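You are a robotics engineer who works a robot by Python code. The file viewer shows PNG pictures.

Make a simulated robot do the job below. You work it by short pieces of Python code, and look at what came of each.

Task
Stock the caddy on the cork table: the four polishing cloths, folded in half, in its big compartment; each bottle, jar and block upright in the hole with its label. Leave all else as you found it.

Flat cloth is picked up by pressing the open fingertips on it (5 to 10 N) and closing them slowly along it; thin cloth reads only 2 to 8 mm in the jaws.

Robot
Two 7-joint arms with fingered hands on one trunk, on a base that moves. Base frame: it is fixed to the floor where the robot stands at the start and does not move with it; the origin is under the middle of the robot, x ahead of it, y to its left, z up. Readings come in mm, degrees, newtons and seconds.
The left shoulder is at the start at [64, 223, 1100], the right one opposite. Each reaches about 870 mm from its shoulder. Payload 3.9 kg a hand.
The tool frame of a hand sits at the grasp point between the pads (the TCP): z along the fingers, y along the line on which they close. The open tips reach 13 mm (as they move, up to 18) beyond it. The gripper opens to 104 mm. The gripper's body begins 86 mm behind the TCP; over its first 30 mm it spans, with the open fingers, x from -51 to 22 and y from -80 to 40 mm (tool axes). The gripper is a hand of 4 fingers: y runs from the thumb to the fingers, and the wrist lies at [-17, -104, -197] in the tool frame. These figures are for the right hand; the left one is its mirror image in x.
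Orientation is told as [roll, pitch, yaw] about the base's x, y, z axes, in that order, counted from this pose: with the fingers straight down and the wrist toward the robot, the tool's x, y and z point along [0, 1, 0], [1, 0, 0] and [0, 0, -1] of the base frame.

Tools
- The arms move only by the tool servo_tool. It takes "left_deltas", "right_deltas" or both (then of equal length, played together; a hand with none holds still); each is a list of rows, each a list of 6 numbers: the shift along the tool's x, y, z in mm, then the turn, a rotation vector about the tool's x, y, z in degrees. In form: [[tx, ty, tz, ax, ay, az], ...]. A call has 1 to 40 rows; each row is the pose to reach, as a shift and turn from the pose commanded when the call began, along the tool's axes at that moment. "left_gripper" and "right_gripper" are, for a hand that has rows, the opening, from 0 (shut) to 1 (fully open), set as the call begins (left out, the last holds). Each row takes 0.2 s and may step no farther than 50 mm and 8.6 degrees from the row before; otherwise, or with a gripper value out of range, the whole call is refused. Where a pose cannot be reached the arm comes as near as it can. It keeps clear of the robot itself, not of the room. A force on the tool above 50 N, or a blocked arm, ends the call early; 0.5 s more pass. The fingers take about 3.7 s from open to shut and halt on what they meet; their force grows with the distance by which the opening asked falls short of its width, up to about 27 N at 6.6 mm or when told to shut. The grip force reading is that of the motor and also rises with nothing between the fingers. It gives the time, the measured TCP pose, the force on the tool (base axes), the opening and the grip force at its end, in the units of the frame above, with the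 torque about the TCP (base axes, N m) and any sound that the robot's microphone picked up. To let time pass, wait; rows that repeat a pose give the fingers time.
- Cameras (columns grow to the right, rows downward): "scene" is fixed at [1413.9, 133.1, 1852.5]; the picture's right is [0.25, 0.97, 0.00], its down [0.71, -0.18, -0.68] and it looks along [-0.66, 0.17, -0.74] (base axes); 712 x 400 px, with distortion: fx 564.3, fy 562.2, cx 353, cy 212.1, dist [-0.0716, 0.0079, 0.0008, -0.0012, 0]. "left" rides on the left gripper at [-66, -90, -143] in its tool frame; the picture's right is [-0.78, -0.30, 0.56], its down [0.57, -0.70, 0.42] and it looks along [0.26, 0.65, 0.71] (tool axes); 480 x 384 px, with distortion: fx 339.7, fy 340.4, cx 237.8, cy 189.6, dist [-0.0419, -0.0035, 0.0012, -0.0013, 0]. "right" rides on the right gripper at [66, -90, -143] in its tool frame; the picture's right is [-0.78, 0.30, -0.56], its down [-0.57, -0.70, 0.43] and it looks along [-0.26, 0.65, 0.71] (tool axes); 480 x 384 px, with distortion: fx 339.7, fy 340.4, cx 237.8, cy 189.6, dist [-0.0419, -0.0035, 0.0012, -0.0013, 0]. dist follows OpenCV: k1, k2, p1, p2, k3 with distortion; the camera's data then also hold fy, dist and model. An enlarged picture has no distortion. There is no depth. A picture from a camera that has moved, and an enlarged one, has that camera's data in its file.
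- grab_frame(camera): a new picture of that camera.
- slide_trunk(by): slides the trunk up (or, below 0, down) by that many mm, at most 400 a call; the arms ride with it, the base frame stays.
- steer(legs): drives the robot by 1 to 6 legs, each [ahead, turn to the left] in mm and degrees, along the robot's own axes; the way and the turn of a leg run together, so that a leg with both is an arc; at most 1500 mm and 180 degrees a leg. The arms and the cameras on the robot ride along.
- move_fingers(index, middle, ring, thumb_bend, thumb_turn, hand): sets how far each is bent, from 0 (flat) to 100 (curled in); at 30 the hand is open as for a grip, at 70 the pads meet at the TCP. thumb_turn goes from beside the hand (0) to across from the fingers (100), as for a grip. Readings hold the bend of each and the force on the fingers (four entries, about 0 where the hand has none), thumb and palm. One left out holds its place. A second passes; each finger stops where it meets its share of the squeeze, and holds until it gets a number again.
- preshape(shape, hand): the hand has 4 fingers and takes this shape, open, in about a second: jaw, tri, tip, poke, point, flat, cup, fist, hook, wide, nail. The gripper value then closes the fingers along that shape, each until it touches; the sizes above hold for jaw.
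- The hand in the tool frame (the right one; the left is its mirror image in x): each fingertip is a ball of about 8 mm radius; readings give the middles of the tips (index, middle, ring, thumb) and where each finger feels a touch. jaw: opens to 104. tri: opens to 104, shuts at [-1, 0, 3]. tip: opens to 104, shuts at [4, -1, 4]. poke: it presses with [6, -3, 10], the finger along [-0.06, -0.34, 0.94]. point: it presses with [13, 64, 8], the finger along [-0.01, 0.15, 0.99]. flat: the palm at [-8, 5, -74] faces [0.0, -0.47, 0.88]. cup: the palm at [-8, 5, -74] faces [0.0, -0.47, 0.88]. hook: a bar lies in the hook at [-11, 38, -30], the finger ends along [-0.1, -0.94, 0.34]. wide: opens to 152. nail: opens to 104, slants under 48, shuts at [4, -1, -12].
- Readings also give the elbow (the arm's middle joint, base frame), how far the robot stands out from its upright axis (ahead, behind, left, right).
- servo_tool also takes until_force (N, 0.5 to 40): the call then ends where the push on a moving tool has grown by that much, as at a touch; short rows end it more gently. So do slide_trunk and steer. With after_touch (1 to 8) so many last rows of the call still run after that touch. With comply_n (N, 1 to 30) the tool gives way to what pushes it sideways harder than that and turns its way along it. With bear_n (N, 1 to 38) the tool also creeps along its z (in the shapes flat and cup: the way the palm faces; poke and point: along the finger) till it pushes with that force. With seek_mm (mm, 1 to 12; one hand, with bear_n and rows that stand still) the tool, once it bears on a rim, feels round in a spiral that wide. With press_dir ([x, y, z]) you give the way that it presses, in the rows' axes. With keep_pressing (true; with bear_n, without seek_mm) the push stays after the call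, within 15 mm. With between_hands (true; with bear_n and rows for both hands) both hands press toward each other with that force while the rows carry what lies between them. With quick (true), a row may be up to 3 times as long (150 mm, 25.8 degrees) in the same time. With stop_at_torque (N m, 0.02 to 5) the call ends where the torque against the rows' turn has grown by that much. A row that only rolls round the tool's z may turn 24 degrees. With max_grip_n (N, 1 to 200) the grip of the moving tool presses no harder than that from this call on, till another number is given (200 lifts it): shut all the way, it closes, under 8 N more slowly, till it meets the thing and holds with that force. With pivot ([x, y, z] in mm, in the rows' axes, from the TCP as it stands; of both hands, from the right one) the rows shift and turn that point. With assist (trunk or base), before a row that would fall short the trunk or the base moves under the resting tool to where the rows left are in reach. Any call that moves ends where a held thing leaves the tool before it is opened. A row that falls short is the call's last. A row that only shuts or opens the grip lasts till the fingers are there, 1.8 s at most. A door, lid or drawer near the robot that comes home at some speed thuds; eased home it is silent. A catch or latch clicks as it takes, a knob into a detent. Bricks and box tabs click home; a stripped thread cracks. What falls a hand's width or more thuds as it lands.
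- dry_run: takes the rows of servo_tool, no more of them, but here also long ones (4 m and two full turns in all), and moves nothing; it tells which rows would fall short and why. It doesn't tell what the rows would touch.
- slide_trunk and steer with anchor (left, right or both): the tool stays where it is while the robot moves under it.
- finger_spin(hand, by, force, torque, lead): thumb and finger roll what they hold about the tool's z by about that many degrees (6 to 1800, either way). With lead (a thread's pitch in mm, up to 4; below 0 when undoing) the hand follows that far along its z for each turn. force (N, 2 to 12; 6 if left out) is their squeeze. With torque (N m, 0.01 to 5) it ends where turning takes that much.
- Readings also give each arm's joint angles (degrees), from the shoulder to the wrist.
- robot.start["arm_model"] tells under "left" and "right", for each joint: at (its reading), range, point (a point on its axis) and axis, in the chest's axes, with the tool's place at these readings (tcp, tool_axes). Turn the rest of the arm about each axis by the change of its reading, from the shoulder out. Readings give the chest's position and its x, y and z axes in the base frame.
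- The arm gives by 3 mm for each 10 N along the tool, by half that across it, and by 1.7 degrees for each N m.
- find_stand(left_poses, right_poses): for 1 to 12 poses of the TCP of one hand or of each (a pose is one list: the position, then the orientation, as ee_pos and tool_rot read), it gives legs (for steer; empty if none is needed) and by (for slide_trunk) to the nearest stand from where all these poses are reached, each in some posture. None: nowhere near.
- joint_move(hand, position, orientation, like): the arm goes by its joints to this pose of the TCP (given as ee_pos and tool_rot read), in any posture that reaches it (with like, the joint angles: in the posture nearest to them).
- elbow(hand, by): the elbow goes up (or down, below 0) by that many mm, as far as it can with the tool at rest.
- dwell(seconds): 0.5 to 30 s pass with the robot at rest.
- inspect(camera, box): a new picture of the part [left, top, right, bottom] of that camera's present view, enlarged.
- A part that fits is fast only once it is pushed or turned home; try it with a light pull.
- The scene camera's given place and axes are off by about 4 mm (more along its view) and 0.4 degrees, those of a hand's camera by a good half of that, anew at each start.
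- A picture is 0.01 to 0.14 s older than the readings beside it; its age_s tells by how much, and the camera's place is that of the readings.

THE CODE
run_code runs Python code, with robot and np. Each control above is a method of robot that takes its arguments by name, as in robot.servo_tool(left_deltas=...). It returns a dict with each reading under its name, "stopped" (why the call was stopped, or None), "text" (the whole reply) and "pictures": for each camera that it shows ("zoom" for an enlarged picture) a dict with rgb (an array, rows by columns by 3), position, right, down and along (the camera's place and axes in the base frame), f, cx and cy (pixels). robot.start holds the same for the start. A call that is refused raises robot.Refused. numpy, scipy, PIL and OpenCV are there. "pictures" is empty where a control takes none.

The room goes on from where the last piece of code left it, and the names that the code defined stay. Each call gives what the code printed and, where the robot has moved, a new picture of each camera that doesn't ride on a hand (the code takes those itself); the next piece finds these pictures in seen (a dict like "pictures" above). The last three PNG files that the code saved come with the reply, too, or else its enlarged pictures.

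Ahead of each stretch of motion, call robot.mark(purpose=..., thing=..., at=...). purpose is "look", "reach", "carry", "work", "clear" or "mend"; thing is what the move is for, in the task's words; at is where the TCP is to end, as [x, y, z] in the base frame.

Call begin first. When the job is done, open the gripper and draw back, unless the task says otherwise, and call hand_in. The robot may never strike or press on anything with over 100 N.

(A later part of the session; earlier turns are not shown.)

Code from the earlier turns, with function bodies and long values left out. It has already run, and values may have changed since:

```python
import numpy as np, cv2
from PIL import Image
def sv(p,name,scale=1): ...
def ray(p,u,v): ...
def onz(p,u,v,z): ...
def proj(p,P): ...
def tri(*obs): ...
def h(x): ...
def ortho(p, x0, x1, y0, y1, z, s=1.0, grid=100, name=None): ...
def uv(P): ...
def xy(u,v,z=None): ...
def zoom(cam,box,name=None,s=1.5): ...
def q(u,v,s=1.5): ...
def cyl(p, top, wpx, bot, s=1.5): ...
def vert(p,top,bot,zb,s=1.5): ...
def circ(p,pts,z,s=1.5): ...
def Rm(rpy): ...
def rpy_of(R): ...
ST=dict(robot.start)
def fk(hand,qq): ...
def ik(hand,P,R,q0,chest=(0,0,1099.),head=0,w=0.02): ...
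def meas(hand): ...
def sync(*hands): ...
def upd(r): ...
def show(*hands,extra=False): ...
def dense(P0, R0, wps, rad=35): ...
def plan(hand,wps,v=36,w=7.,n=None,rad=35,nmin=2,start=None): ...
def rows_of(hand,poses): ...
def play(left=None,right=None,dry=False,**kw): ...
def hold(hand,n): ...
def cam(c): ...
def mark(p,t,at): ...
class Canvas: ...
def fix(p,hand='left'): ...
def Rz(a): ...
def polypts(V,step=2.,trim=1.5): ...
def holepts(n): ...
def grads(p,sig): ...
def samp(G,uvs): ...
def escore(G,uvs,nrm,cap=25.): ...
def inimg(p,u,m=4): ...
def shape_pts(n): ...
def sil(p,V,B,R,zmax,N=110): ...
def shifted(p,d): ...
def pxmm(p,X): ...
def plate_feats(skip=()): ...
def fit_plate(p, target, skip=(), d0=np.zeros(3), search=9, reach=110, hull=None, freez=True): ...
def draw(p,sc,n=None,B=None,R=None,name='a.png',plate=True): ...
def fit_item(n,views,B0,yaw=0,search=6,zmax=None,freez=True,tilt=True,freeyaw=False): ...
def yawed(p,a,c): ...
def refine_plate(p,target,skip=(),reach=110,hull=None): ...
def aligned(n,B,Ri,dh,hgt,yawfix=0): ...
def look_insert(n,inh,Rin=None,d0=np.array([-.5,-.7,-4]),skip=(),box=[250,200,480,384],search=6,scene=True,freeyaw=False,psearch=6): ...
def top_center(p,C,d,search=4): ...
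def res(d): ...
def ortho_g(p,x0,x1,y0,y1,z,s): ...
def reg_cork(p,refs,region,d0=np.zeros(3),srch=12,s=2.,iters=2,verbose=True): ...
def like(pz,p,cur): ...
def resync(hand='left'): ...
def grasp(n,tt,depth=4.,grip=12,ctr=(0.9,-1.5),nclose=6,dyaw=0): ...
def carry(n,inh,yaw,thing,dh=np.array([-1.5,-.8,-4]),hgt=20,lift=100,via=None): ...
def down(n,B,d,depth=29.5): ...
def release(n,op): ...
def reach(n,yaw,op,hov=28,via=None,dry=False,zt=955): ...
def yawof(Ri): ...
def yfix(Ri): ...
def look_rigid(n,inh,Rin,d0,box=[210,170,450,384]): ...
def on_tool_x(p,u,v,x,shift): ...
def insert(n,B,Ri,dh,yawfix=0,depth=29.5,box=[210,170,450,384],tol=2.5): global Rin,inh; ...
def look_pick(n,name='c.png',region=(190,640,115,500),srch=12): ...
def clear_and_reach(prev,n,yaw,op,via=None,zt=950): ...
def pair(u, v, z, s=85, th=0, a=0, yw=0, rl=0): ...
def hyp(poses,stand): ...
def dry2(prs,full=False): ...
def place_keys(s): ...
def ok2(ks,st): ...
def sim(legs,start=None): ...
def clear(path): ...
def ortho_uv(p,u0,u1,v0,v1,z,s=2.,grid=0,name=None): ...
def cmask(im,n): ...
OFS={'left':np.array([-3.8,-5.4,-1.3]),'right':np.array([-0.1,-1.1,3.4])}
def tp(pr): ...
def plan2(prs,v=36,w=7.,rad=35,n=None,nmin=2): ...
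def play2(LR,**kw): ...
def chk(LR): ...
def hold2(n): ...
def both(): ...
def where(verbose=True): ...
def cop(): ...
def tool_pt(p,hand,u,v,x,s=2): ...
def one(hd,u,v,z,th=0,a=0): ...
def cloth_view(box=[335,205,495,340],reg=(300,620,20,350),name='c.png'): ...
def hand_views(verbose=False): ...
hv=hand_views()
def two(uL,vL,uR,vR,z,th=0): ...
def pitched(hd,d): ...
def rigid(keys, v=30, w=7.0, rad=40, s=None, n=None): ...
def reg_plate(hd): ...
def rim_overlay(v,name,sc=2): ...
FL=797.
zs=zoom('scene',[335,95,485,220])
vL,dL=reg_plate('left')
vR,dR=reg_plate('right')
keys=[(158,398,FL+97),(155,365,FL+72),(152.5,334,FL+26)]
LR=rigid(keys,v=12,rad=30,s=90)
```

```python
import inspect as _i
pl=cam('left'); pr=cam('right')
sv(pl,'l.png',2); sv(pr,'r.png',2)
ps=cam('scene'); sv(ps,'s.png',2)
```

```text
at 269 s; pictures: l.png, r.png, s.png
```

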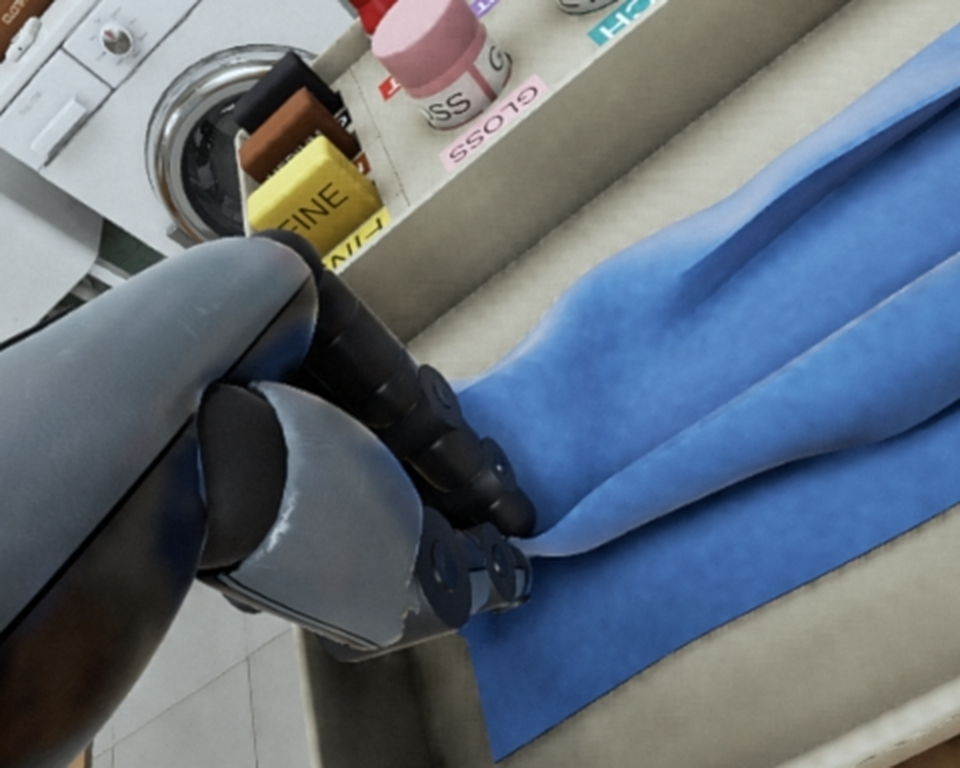

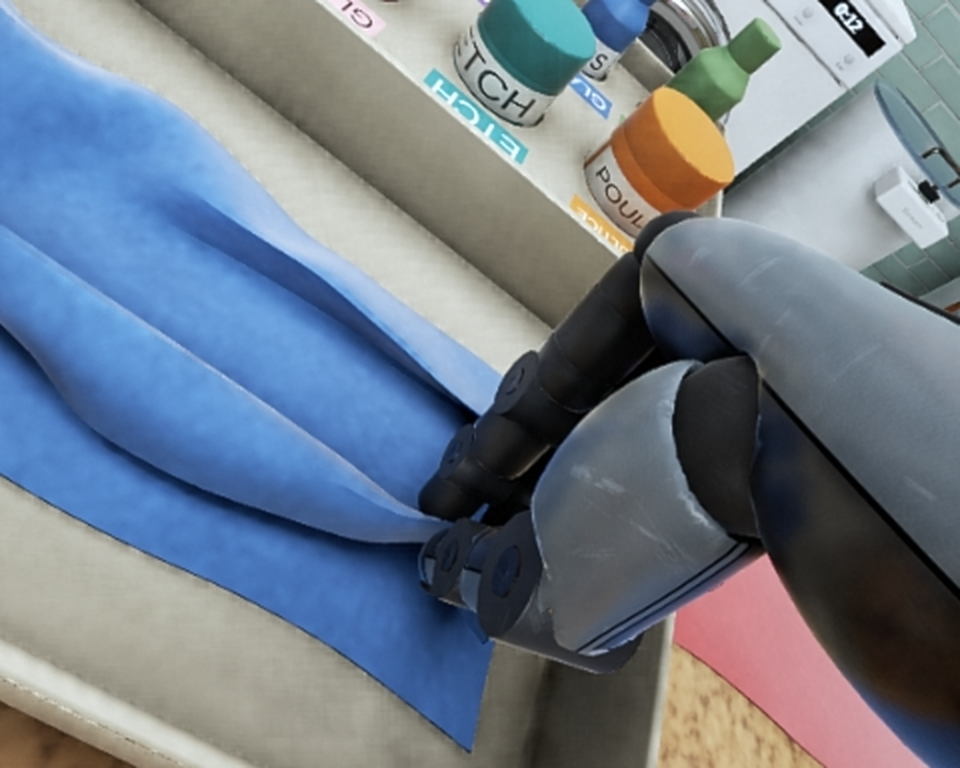

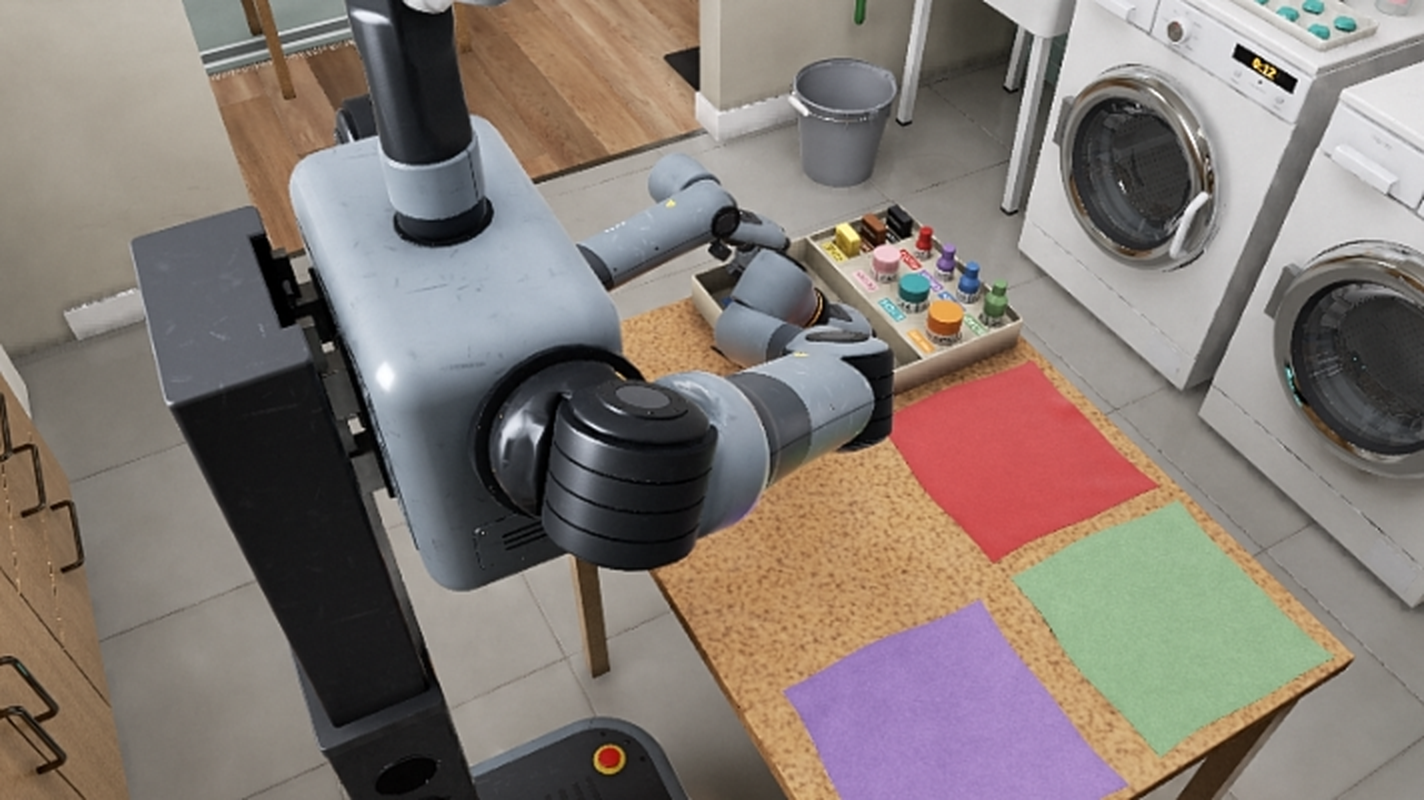

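```python
vl,dl=reg_plate('left'); vr,dr=reg_plate('right')
def ovl(p,name,s=2):
    im=cv2.resize(np.asarray(p['rgb']).astype(np.uint8),None,fx=s,fy=s,interpolation=cv2.INTER_CUBIC)
    def ln(A,B,c):
        P=np.array([xy(*(np.array(A)*(1-t)+np.array(B)*t)) for t in np.linspace(0,1,60)]); d=P-p['position']; ok=(d@p['along']>0.5*np.linalg.norm(d,axis=1))
        m=(proj(p,P)+.5)*s-.5
        for i in range(59):
            if ok[i] and ok[i+1] and i%2==0: cv2.line(im,tuple(int(x) for x in m[i]),tuple(int(x) for x in m[i+1]),c,1)
    for z,c in ((843,(255,0,0)),(797,(0,255,0)),(807,(255,255,0))):
        ln((12,439.5,z),(295,439.5,z),c); ln((12,257,z),(295,257,z),c); ln((12,257,z),(12,439.5,z),c); ln((295,257,z),(295,439.5,z),c)
    Image.fromarray(im).save(name)
ovl(vl,'l.png'); ovl(vr,'r.png')
both()
print(ST if not isinstance(ST,dict) else {k:v for k,v in ST.items() if k not in ('text','pictures')})
```

```text
left shift [-0.5 -4.5  0.7] [-0.3  1.2  0.   0.6] 0.24
right shift [-4.2 -2.  -4.5] [-0.  0.  0.  0.] 0.24
t 268.7 stopped: None
  left [262.0, 500.8, 826.4] [0.4, -0.1, 103.0] F [-0.1, 0.0, 6.0] gap 0.0 grip 27.4 | cmd [263.9 500.8 823.4] [  0.    0.  103.3]
    tips [[-7.5, -0.7, 2.7], [11.0, -1.0, 3.3], [31.2, -4.2, -65.7], [1.8, -12.6, 4.1]] ff [0.1, 0.1, 0.0, 0.1, 0.0, 0.1] 
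    q [-0.9, 15.5, 7.0, 94.7, 18.8, -58.6, -6.0] elbow [443.1, 92.1, 1022.1]
  right [445.2, 545.0, 827.7] [0.0, 0.1, 103.3] F [-1.3, -0.8, 0.0] gap 0.0 grip 26.8 | cmd [444.8 546.8 828.2] [  0.    0.  103.3]
    tips [[7.0, 0.1, 2.9], [-10.6, -3.9, 1.4], [-29.8, -3.6, -64.9], [-0.8, -15.3, 1.9]] ff [0.1, 0.0, 0.0, 0.0, 0.0, 0.1] 
    q [69.4, -7.2, -105.4, 55.1, 36.6, -59.5, 105.4] elbow [796.9, 401.1, 1178.1]
{'stopped': None, 't': 268.7, 'left_ee_pos': [262.0, 500.8, 826.4], 'left_tool_rot': [0.4, -0.1, 103.0], 'left_force': [-0.1, 0.0, 6.0], 'left_torque': [-0.12, 0.06, 0.04], 'left_finger_gap': 0.0, 'left_grip_force': 27.4, 'left_shape': 'tri', 'left_bend': [71.0, 72.0, 100.0, 70.0, 100.0], 'left_finger forces': [0.1, 0.1, 0.0, 0.1, 0.0, 0.1], 'left_fingertips': [[-7.5, -0.7, 2.7], [11.0, -1.0, 3.3], [31.2, -4.2, -65.7], [1.8, -12.6, 4.1]], 'left_joint angles': [-0.9, 15.5, 7.0, 94.7, 18.8, -58.6, -6.0], 'left_elbow': [443.1, 92.1, 1022.1], 'right_ee_pos': [445.2, 545.0, 827.7], 'right_tool_rot': [0.0, 0.1, 103.3], 'right_force': [-1.3, -0.8, 0.0], 'right_torque': [0.05, -0.03, -0.05], 'right_finger_gap': 0.0, 'right_grip_force': 26.8, 'right_shape': 'tri', 'right_bend': [71.0, 73.0, 100.0, 62.0, 100.0], 'right_finger forces': [0.1, 0.0, 0.0, 0.0, 0.0, 0.1], 'right_fingertips': [[7.0, 0.1, 2.9], [-10.6, -3.9, 1.4], [-29.8, -3.6, -64.9], [-0.8, -15.3, 1.9]], 'right_joint angles': [69.4, -7.2, -105.4, 55.1, 36.6, -59.5, 105.4], 'right_elbow': [796.9, 401.1, 1178.1], 'trunk travel left (down, up)': [-753.0, 187.0], 'robot x, y, heading': [759.8, 63.7, 102.2], 'stands out': [580.0, 240.0, 450.0, 300.0], 'chest position': [759.8, 63.0, 1299.9], 'chest axes': [[-0.2132, 0.977, 0.0005], [-0.977, -0.2132, 0.0], [0.0001, -0.0005, 1.0]], 'arm_model': {'left': {'at': [-17.57,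 54.19, 42.72, 132.39, 67.71, -91.61, 10.86], 'range': [[-66.0, 170.0], [-23.0, 147.0], [-147.0, 147.0], [2.0, 144.0], [-164.0, 164.0], [-115.0, 115.0], [-172.0, 172.0]], 'point': [[69.8, 153.3, 0.1], [63.6, 222.6, 1.0], [42.7, 292.0, -46.6], [18.5, 467.9, -148.3], [113.8, 473.8, -87.8], [301.9, 489.3, 60.1], [334.7, 489.4, 16.0]], 'axis': [[0.0, -0.9553, -0.2957], [0.9534, 0.0893, -0.2883], [0.241, -0.8001, 0.5494], [0.5134, -0.3753, -0.7718], [-0.7708, 0.1937, -0.6069], [-0.1543, -0.9811, -0.1171], [-0.5962, -0.0021, 0.8028]], 'slides': [False, False, False, False, False, False, False], 'tcp': [404.9, 473.1, -137.2], 'tool_axes': [[0.0031, 1.0, 0.0049], [1.0, -0.003, -0.007], [-0.007, 0.0049, -1.0]]}, 'right': {'at': [83.0, 25.4, -50.99, 79.75, -132.38, 93.48, -119.07], 'range': [[-66.0, 170.0], [-23.0, 147.0], [-147.0, 147.0], [2.0, 144.0], [-164.0, 164.0], [-115.0, 115.0], [-172.0, 172.0]], 'point': [[69.8, -153.7, 0.1], [90.2, -217.9, 17.3], [175.4, -232.8, 11.0], [379.9, -240.4, 6.9], [446.8, -155.4, 39.7], [487.3, 76.4, 85.6], [520.4, 76.0, 41.7]], 'axis': [[0.0, -0.9554, 0.2954], [-0.1217, -0.2932, -0.9483], [0.9824, -0.1721, -0.0728], [0.0052, -0.3642, 0.9313], [0.3587, 0.87, 0.3382], [-0.6931, 0.491, -0.5278], [0.6024, -0.0078, -0.7982]], 'slides': [False, False, False, False, False, False, False], 'tcp': [592.0, 91.7, -110.9], 'tool_axes': [[0.0094, 1.0, -0.0027], [1.0, -0.0094, 0.0007], [0.0007, -0.0027, -1.0]]}}, "left joints allow a turn about the tool's z of": [120.0, -10.0], 'left_mean force': [1.37, 0.43, 1.36], 'left_touch': [None, None, None, [-1.8, -23.0, 14.1]], 'right_mean force': [-1.56, -1.2, 0.77], 'stopped in row 11 (left hand)': "the force on the tool changed by as much as was asked; the commanded pose now lies on the row's line, as far along as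 the tool got", 'stopped in row 4 (left hand)': "the force on the tool changed by as much as was asked; the commanded pose now lies on the row's line, as far along as the tool got", 'cut short': 'leg 3', "right joints allow a turn about the tool's z of": [10.0, -70.0], 'stopped in row 1 (left hand)': 'the held thing left the tool; the commanded pose is now the measured one', 'stopped in row 4 (right hand)': 'the held thing left the tool; the commanded pose is now the measured one', 'stopped in row 6 (right hand)': 'the held thing left the tool; the commanded pose is now the measured one', 'right_touch': [None, None, None, [3.9, -41.2, 12.7]]}
at 269 s; pictures: l.png, r.png
```

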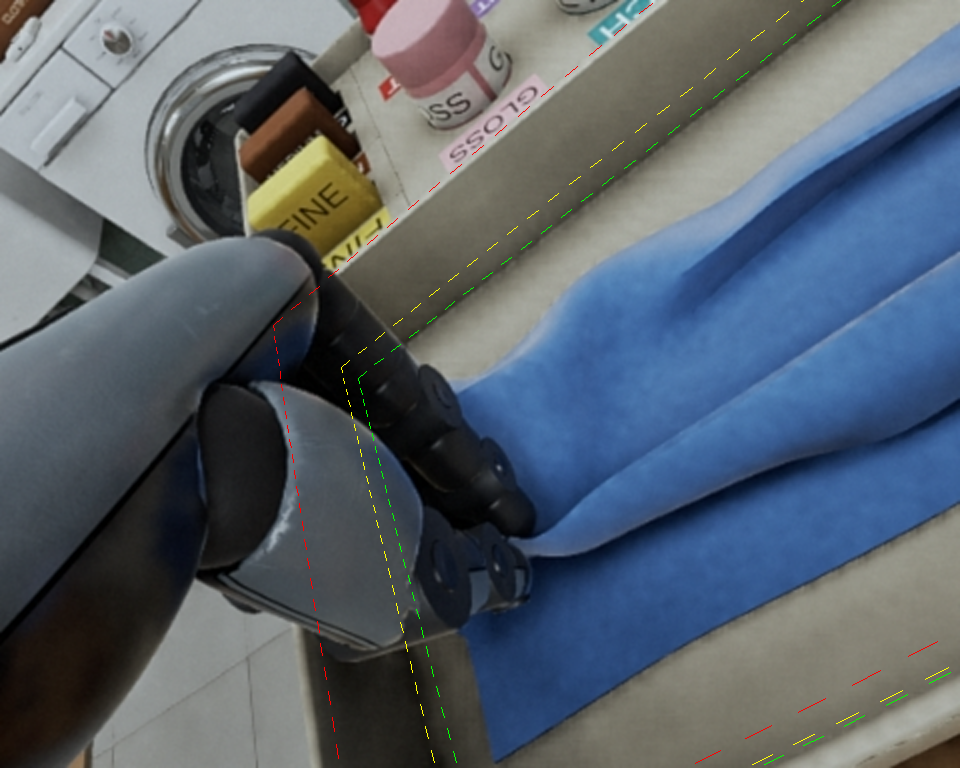

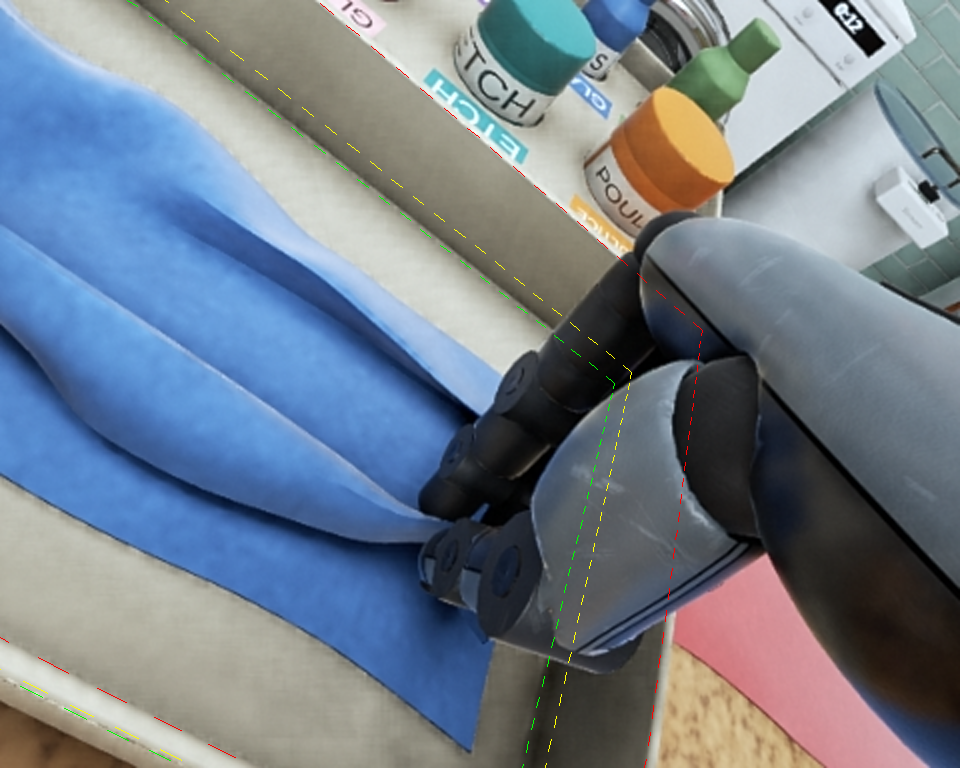

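```python
for th in (-15,-25,-32):
    LR=rigid([(152.5,327,FL+42,th/2),(152.5,318,FL+42,th)],v=8,w=5,rad=10,s=90)
    print(th,len(LR[0]),chk(LR))
```

```text
-15 7 True
-25 9 True
right hand would fall short: row 8, 9, 10 (row 8: the arm would meet the robot's body; short by 3.0 mm and 5.0 degrees; the last pose is in reach with the trunk moved by -50.0 mm; with assist the robot looks for a place from which the rows are in reach)
-32 10 False
at 269 s; pictures: scene
```

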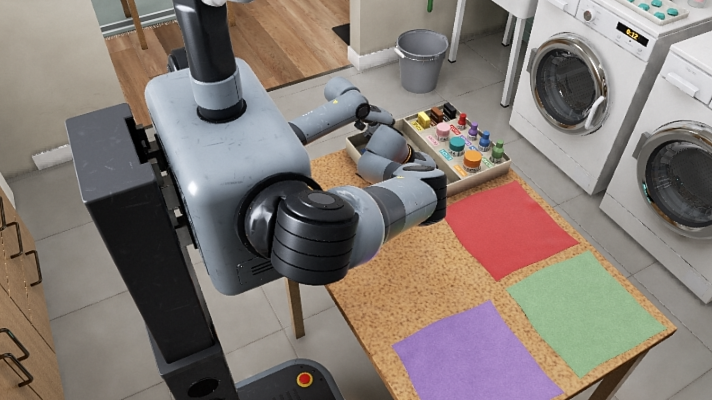

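```python
LR=rigid([(152.5,328,FL+44,-11),(152.5,318,FL+44,-22)],v=8,w=5,rad=10,s=90)
assert chk(LR)
mark('work','blue polishing cloth',LR[0][-1][0])
r=play2(LR); both()
pl=cam('left'); pr=cam('right'); sv(pl,'l.png',2); sv(pr,'r.png',2)
```

```text
t 270.6 stopped: None
  left [266.8, 485.9, 841.1] [0.1, 22.0, 103.5] F [-0.3, 0.8, 0.3] gap 0.0 grip 26.6 | cmd [267.6 485.2 841.4] [  0.   22.  103.3]
    tips [[-7.5, 1.3, 3.2], [10.6, -0.2, 3.8], [31.2, -4.2, -65.7], [2.1, -11.7, 2.9]] ff [0.0, 0.1, 0.0, 0.1, 0.0, 0.0] 
    q [10.5, 20.5, 4.4, 86.7, 20.0, -83.4, -1.0] elbow [410.9, 147.1, 1040.9]
  right [448.4, 530.5, 844.9] [0.2, 22.1, 103.6] F [0.5, -0.4, 0.2] gap 0.0 grip 27.0 | cmd [448.4 531.3 846.2] [  0.   22.  103.3]
    tips [[7.0, 0.1, 2.9], [-10.9, -3.0, 3.3], [-29.8, -3.6, -64.9], [-0.8, -15.3, 1.9]] ff [0.0, 0.0, 0.0, 0.0, 0.0, 0.1] 
    q [71.8, -10.5, -92.8, 44.6, 63.9, -62.0, 78.1] elbow [778.1, 394.3, 1193.0]
at 271 s; pictures: scene, l.png, r.png
```

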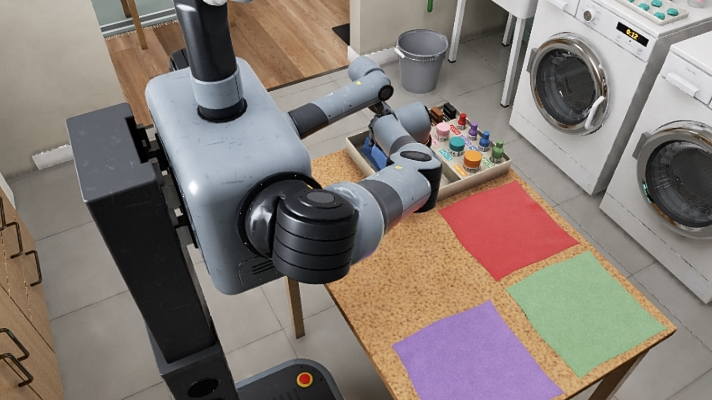

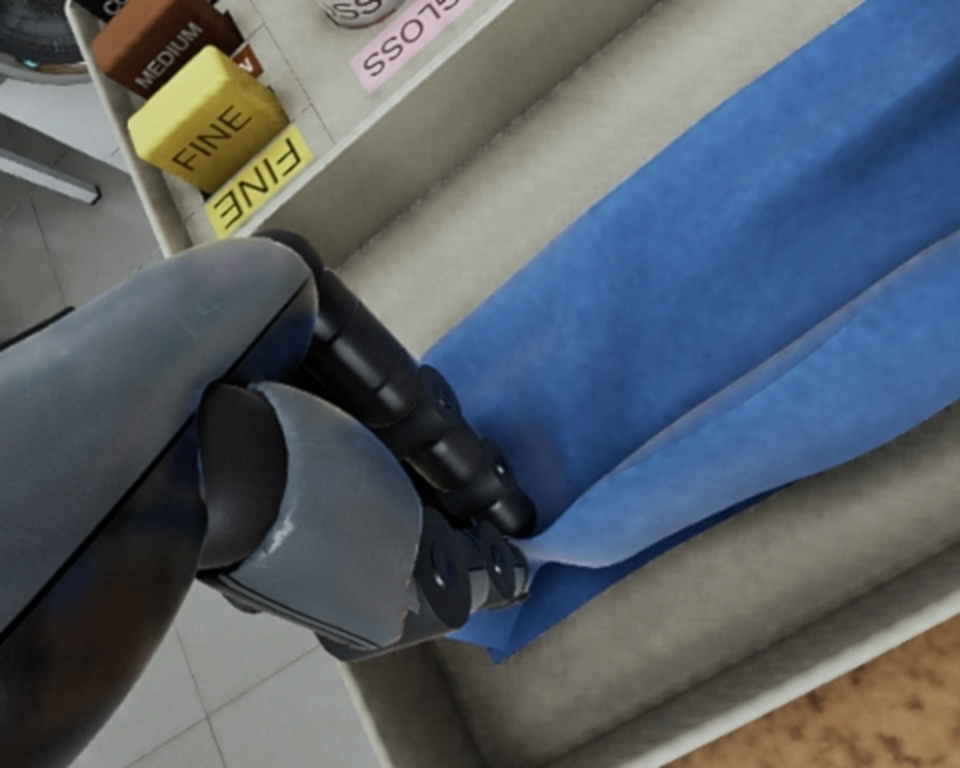

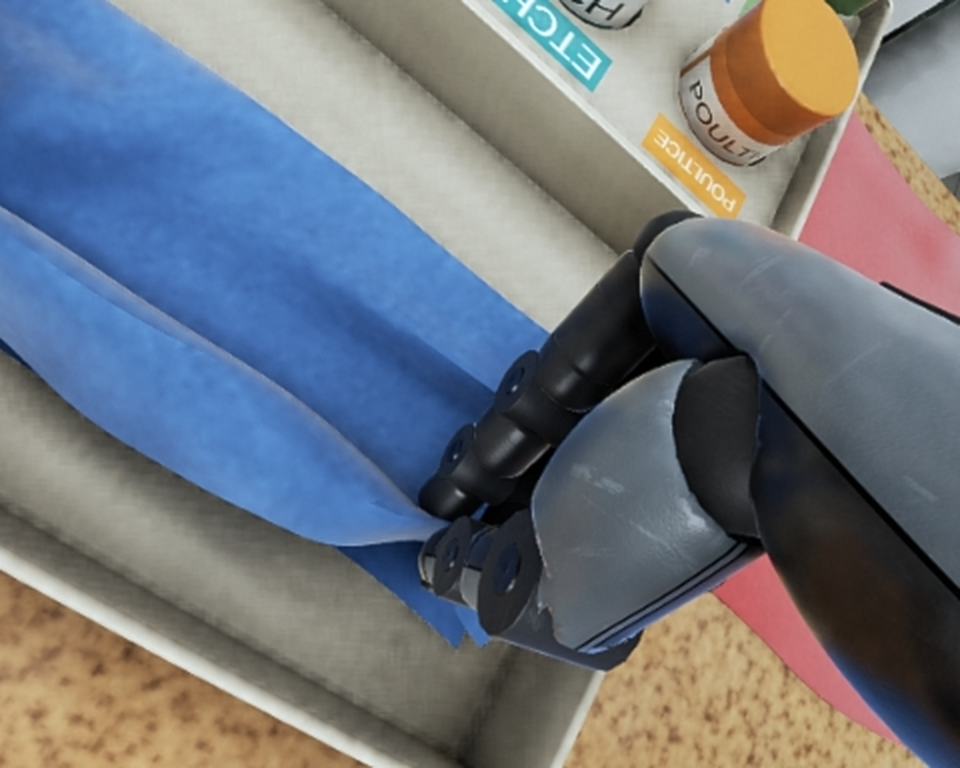

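```python
vl=shifted(fix(pl,'left'),-OFS['left']); vr=shifted(fix(pr,'right'),-OFS['right'])
ims=[]
for z in (FL+2,FL+20,FL+35):
    ims.append(np.concatenate([ortho_uv(v_,0,310,240,450,z,2,25) for v_ in (vl,vr)],1))
Image.fromarray(np.concatenate(ims,0)).save('o.png')
```

```text
at 271 s; pictures: o.png
```

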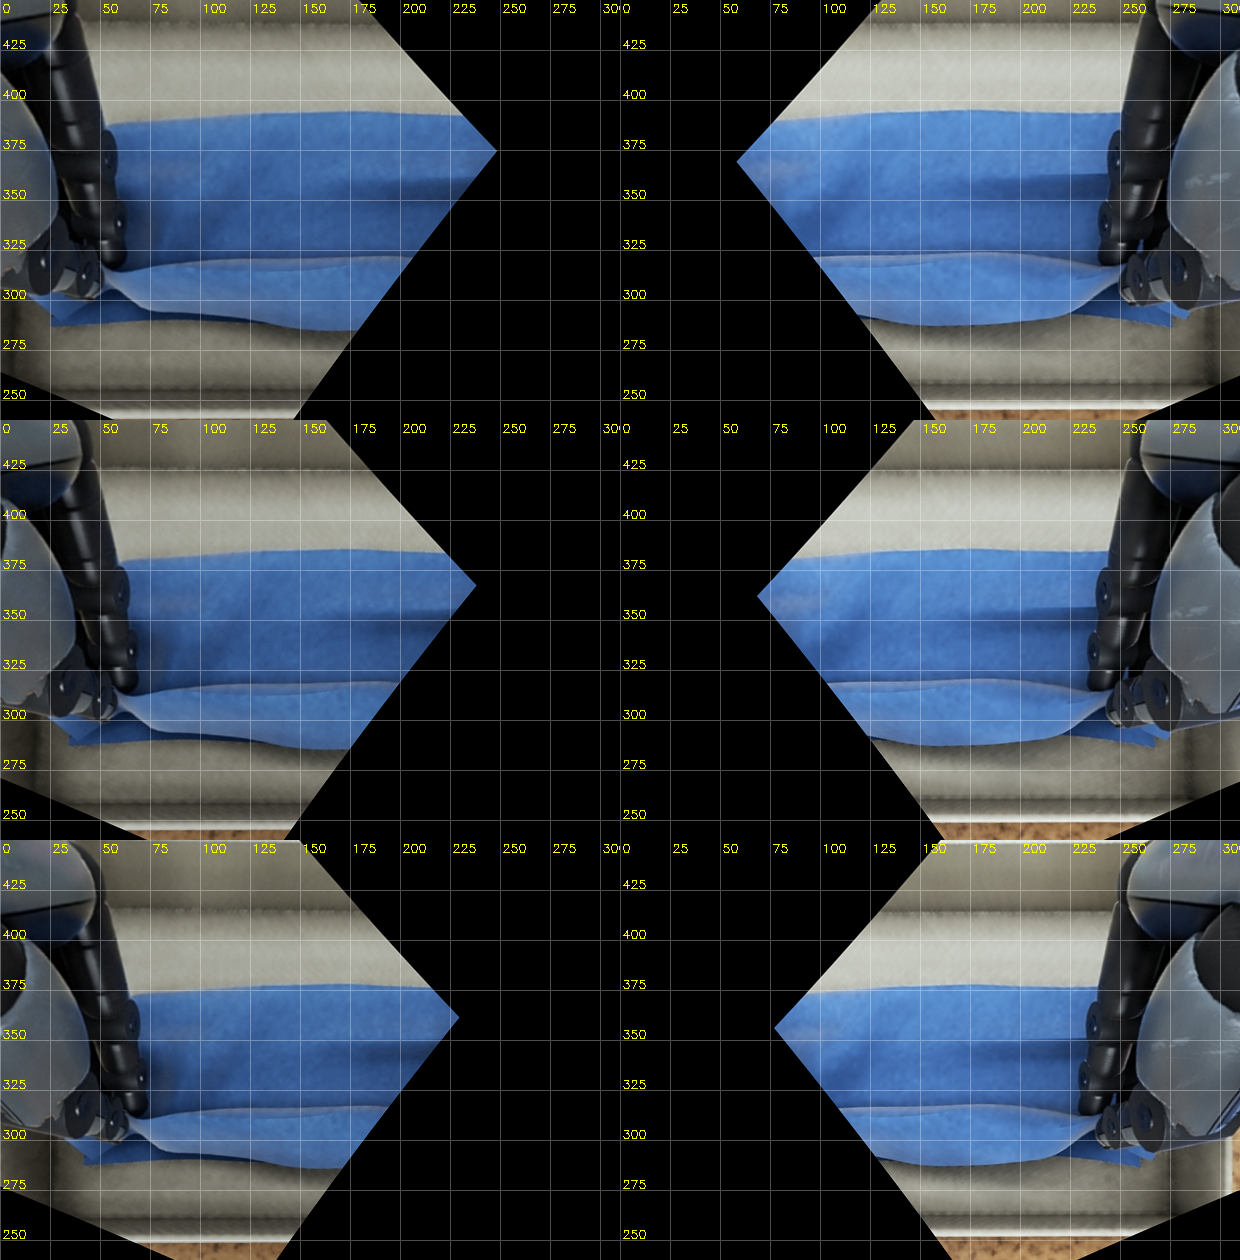

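```python
keys=[(152.5,336,FL+76,-16),(152.5,376,FL+97,-8),(152.5,416,FL+90,-2),(152.5,404,FL+80,-6),(152.5,366,FL+66,-16),(152.5,340,FL+42,-22),(152.5,331,FL+26,-22)]
LR=rigid(keys,v=14,w=5,rad=16,s=90)
print(len(LR[0])); assert chk(LR)
mark('mend','blue polishing cloth',LR[0][-1][0])
r=play2(LR); both()
def hv(zs=(FL+3,FL+22),name='o.png',reg=(0,310,240,450)):
    global pl,pr,vl,vr
    pl=cam('left'); pr=cam('right'); sv(pl,'l.png',2); sv(pr,'r.png',2)
    vl=shifted(fix(pl,'left'),-OFS['left']); vr=shifted(fix(pr,'right'),-OFS['right'])
    ims=[np.concatenate([ortho_uv(v_,*reg,z,2,25) for v_ in (vl,vr)],1) for z in zs]
    Image.fromarray(np.concatenate(ims,0)).save(name)
hv()
```

```text
20
right hand would fall short: row 13, 14, 15, 16, 17, 18, 19, 20 (row 13: the arm would meet the robot's body; short by 4.0 mm and 1.0 degrees; the last pose is in reach with the trunk moved by -150.0 mm; with assist the robot looks for a place from which the r
Traceback (most recent call last):
  File "code91", line 3, in <module>
    print(len(LR[0])); assert chk(LR)
                              ~~~^^^^
AssertionError
at 271 s; pictures: scene
```

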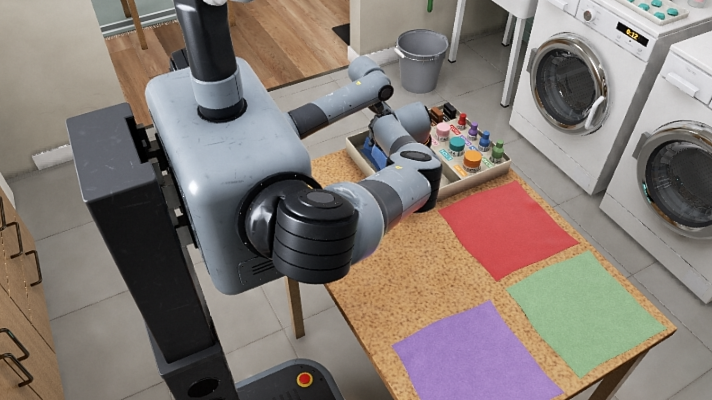

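```python
for L in (20,18,16,14,12):
    keys=[(152.5,336,FL+76,-14),(152.5,376,FL+97,-6),(152.5,416,FL+90,0),(152.5,404,FL+80,-1),(152.5,366,FL+66,-.45*L),(152.5,340,FL+42,-.85*L),(152.5,331,FL+26,-L)]
    LR=rigid(keys,v=14,w=5,rad=16,s=90)
    print(L,len(LR[0]),chk(LR))
```

```text
right hand would fall short: row 19, 20 (row 19: the arm would meet the robot's body; short by 7.0 mm and 1.0 degrees; the last pose is in reach with the trunk moved by -150.0 mm; with assist the robot looks for a place from which the rows are in reach)
20 20 False
18 20 True
16 20 True
14 20 True
12 20 True
at 271 s; pictures: scene
```

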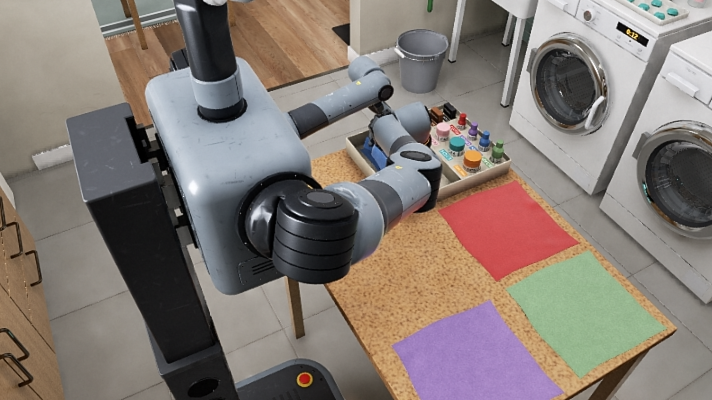

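```python
L=17
keys=[(152.5,336,FL+76,-14),(152.5,376,FL+97,-6),(152.5,416,FL+90,0),(152.5,404,FL+80,-1),(152.5,364,FL+68,-.5*L),(152.5,331,FL+46,-L),(152.5,332,FL+27,-L)]
LR=rigid(keys,v=13,w=5,rad=14,s=90)
print(len(LR[0])); assert chk(LR)
mark('mend','blue polishing cloth',LR[0][-1][0])
r=play2(LR); both()
def hv(zs=(FL+3,FL+22),name='o.png',reg=(0,310,240,450)):
    global pl,pr,vl,vr
    pl=cam('left'); pr=cam('right'); sv(pl,'l.png',2); sv(pr,'r.png',2)
    vl=shifted(fix(pl,'left'),-OFS['left']); vr=shifted(fix(pr,'right'),-OFS['right'])
    ims=[np.concatenate([ortho_uv(v_,*reg,z,2,25) for v_ in (vl,vr)],1) for z in zs]
    Image.fromarray(np.concatenate(ims,0)).save(name)
hv()
```

```text
21
t 275.3 stopped: None
  left [263.6, 499.6, 825.7] [-0.2, 17.0, 103.0] F [-0.5, 1.1, 4.0] gap 0.0 grip 27.0 | cmd [264.3 498.9 824.4] [  0.   17.  103.3]
    tips [[-6.6, 0.3, 3.1], [10.6, -0.2, 3.8], [31.2, -4.2, -65.7], [2.0, -11.4, 3.5]] ff [0.0, 0.0, 0.1, 0.0, 0.1, 0.0] 
    q [9.8, 19.1, 5.1, 84.9, 19.3, -76.3, -2.8] elbow [417.8, 145.0, 1036.8]
  right [445.4, 543.6, 828.5] [-0.1, 17.1, 103.3] F [0.4, -0.5, 0.4] gap 0.0 grip 26.7 | cmd [445.2 544.9 829.2] [  0.   17.  103.3]
    tips [[7.0, 0.1, 2.9], [-10.9, -3.0, 3.3], [-29.8, -3.6, -64.9], [-0.8, -15.3, 1.9]] ff [0.0, 0.1, 0.0, 0.1, 0.1, 0.0] 
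    q [70.3, -13.5, -96.4, 39.3, 59.9, -58.0, 80.3] elbow [770.1, 380.9, 1184.0]
at 275 s; pictures: scene, l.png, r.png, o.png
```

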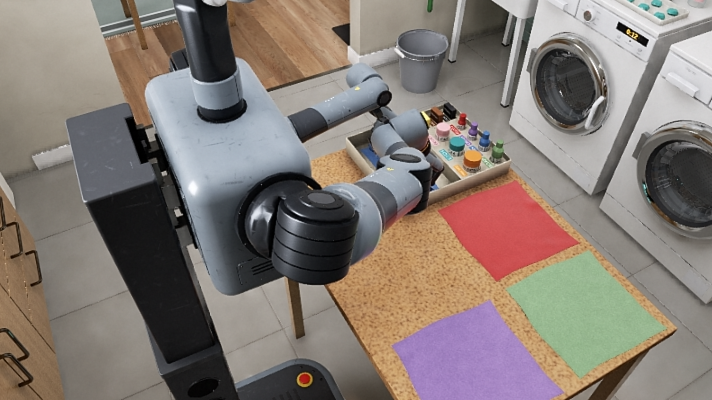

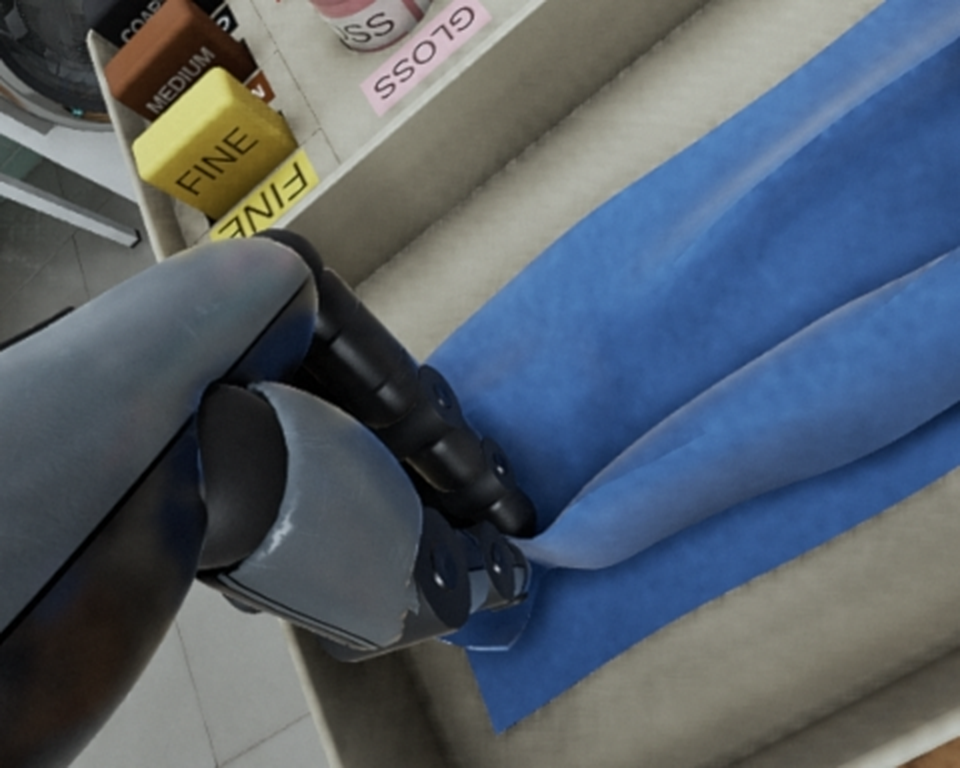

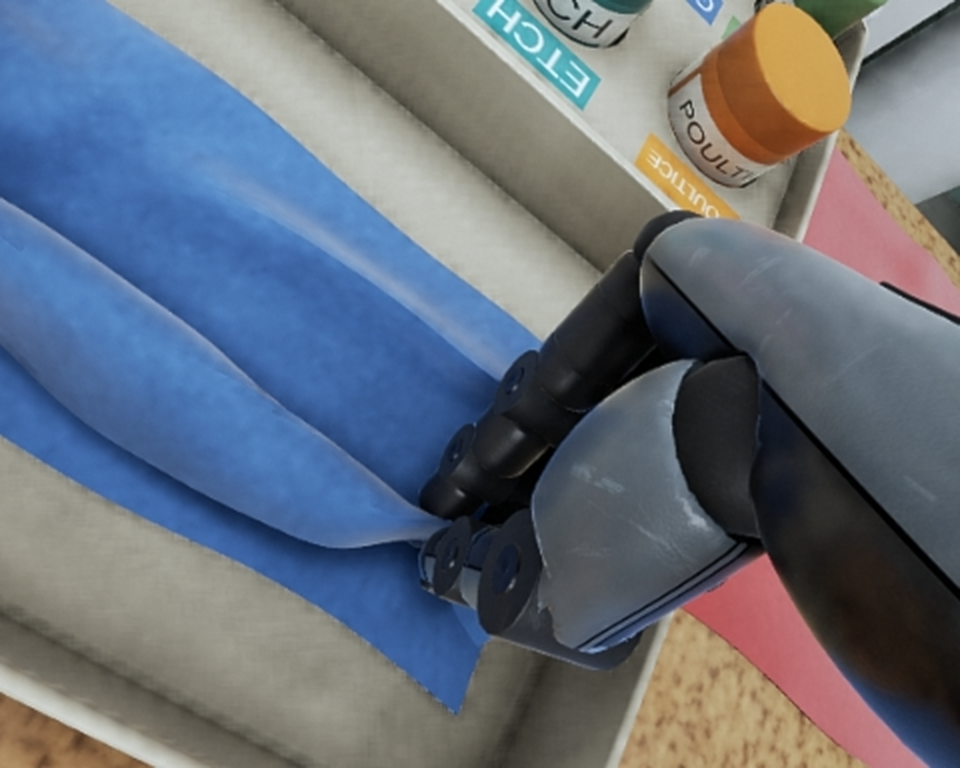

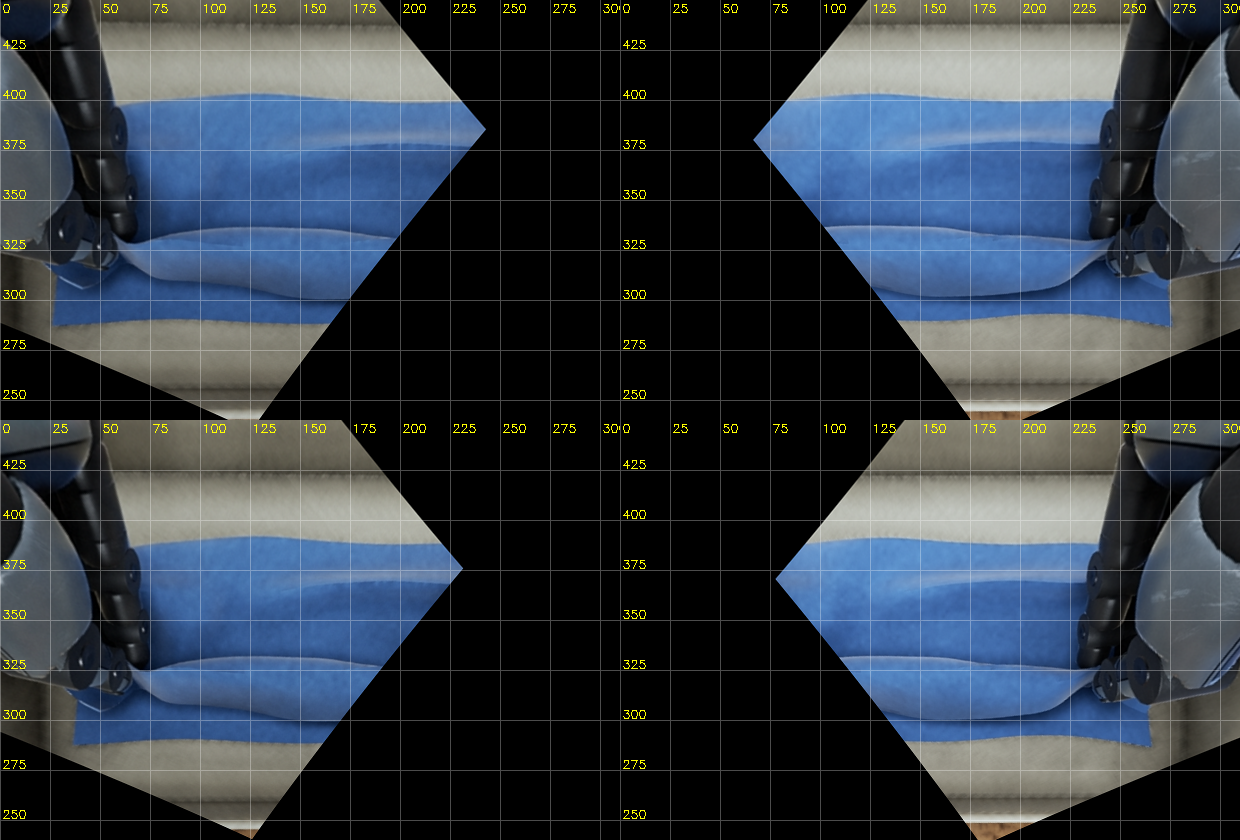

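```python
LR=rigid([(152.5,321,FL+33,-17)],s=90,n=6)
mark('clear','blue polishing cloth',tp(pair(152.5,321,FL+110,90,-4))[0][0])
r=play2(LR,g=0.33); both()
if r['stopped']:
    print('stopped',r['stopped'])
else:
    LR=rigid([(152.5,319,FL+60,-15),(152.5,321,FL+110,-4)],s=90,v=16,w=5); assert chk(LR)
    r=play2(LR); both()
hv()
```

```text
t 277.5 stopped: None
  left [266.2, 488.2, 829.5] [-0.2, 17.1, 103.0] F [-0.5, 0.5, 0.1] gap 36.1 grip 0.0 | cmd [266.9 488.2 830.4] [  0.   17.  103.3]
    tips [[-9.0, 25.8, 3.5], [11.5, 25.0, 4.4], [30.5, -6.9, -53.5], [-0.2, -26.1, 2.7]] ff [0.1, 0.0, 0.0, 0.0, 0.0, 0.0] 
    q [7.7, 18.8, 5.5, 88.2, 19.3, -77.5, -2.8] elbow [420.0, 134.0, 1034.2]
  right [447.7, 533.5, 834.1] [0.0, 17.1, 103.3] F [0.4, -0.6, 0.0] gap 33.8 grip 0.0 | cmd [447.7 534.2 835.2] [  0.   17.  103.3]
    tips [[9.0, 24.8, 2.9], [-11.6, 24.5, 3.6], [-29.8, -6.7, -53.3], [0.0, -25.6, 3.0]] ff [0.0, 0.0, 0.0, 0.0, 0.1, 0.1] 
    q [70.6, -9.7, -95.9, 47.4, 57.4, -60.2, 84.5] elbow [783.9, 395.0, 1185.8]
t 279.5 stopped: None
  left [266.1, 488.2, 907.1] [0.2, 4.0, 103.3] F [-0.3, 0.5, -0.1] gap 36.1 grip 0.1 | cmd [266.9 488.2 907.4] [  0.    4.  103.3]
    tips [[-9.0, 25.8, 3.5], [11.5, 25.0, 4.4], [30.5, -6.9, -53.5], [-0.2, -26.1, 2.7]] ff [0.0, 0.0, 0.0, 0.1, 0.0, 0.1] 
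    q [0.7, 17.5, 9.5, 106.7, 19.5, -76.4, -2.8] elbow [431.0, 97.0, 1026.1]
  right [447.7, 533.7, 911.3] [0.0, 4.1, 103.3] F [0.0, 0.0, -0.4] gap 33.8 grip 0.2 | cmd [447.7 534.2 912.2] [  0.    4.  103.3]
    tips [[9.0, 24.8, 2.9], [-11.6, 24.5, 3.6], [-29.8, -6.7, -53.3], [0.0, -25.6, 3.0]] ff [0.0, 0.2, 0.0, 0.0, 0.1, 0.1] 
    q [77.4, 2.0, -96.6, 73.1, 43.9, -69.5, 102.4] elbow [818.0, 438.8, 1224.9]
at 280 s; pictures: scene, l.png, r.png, o.png
```

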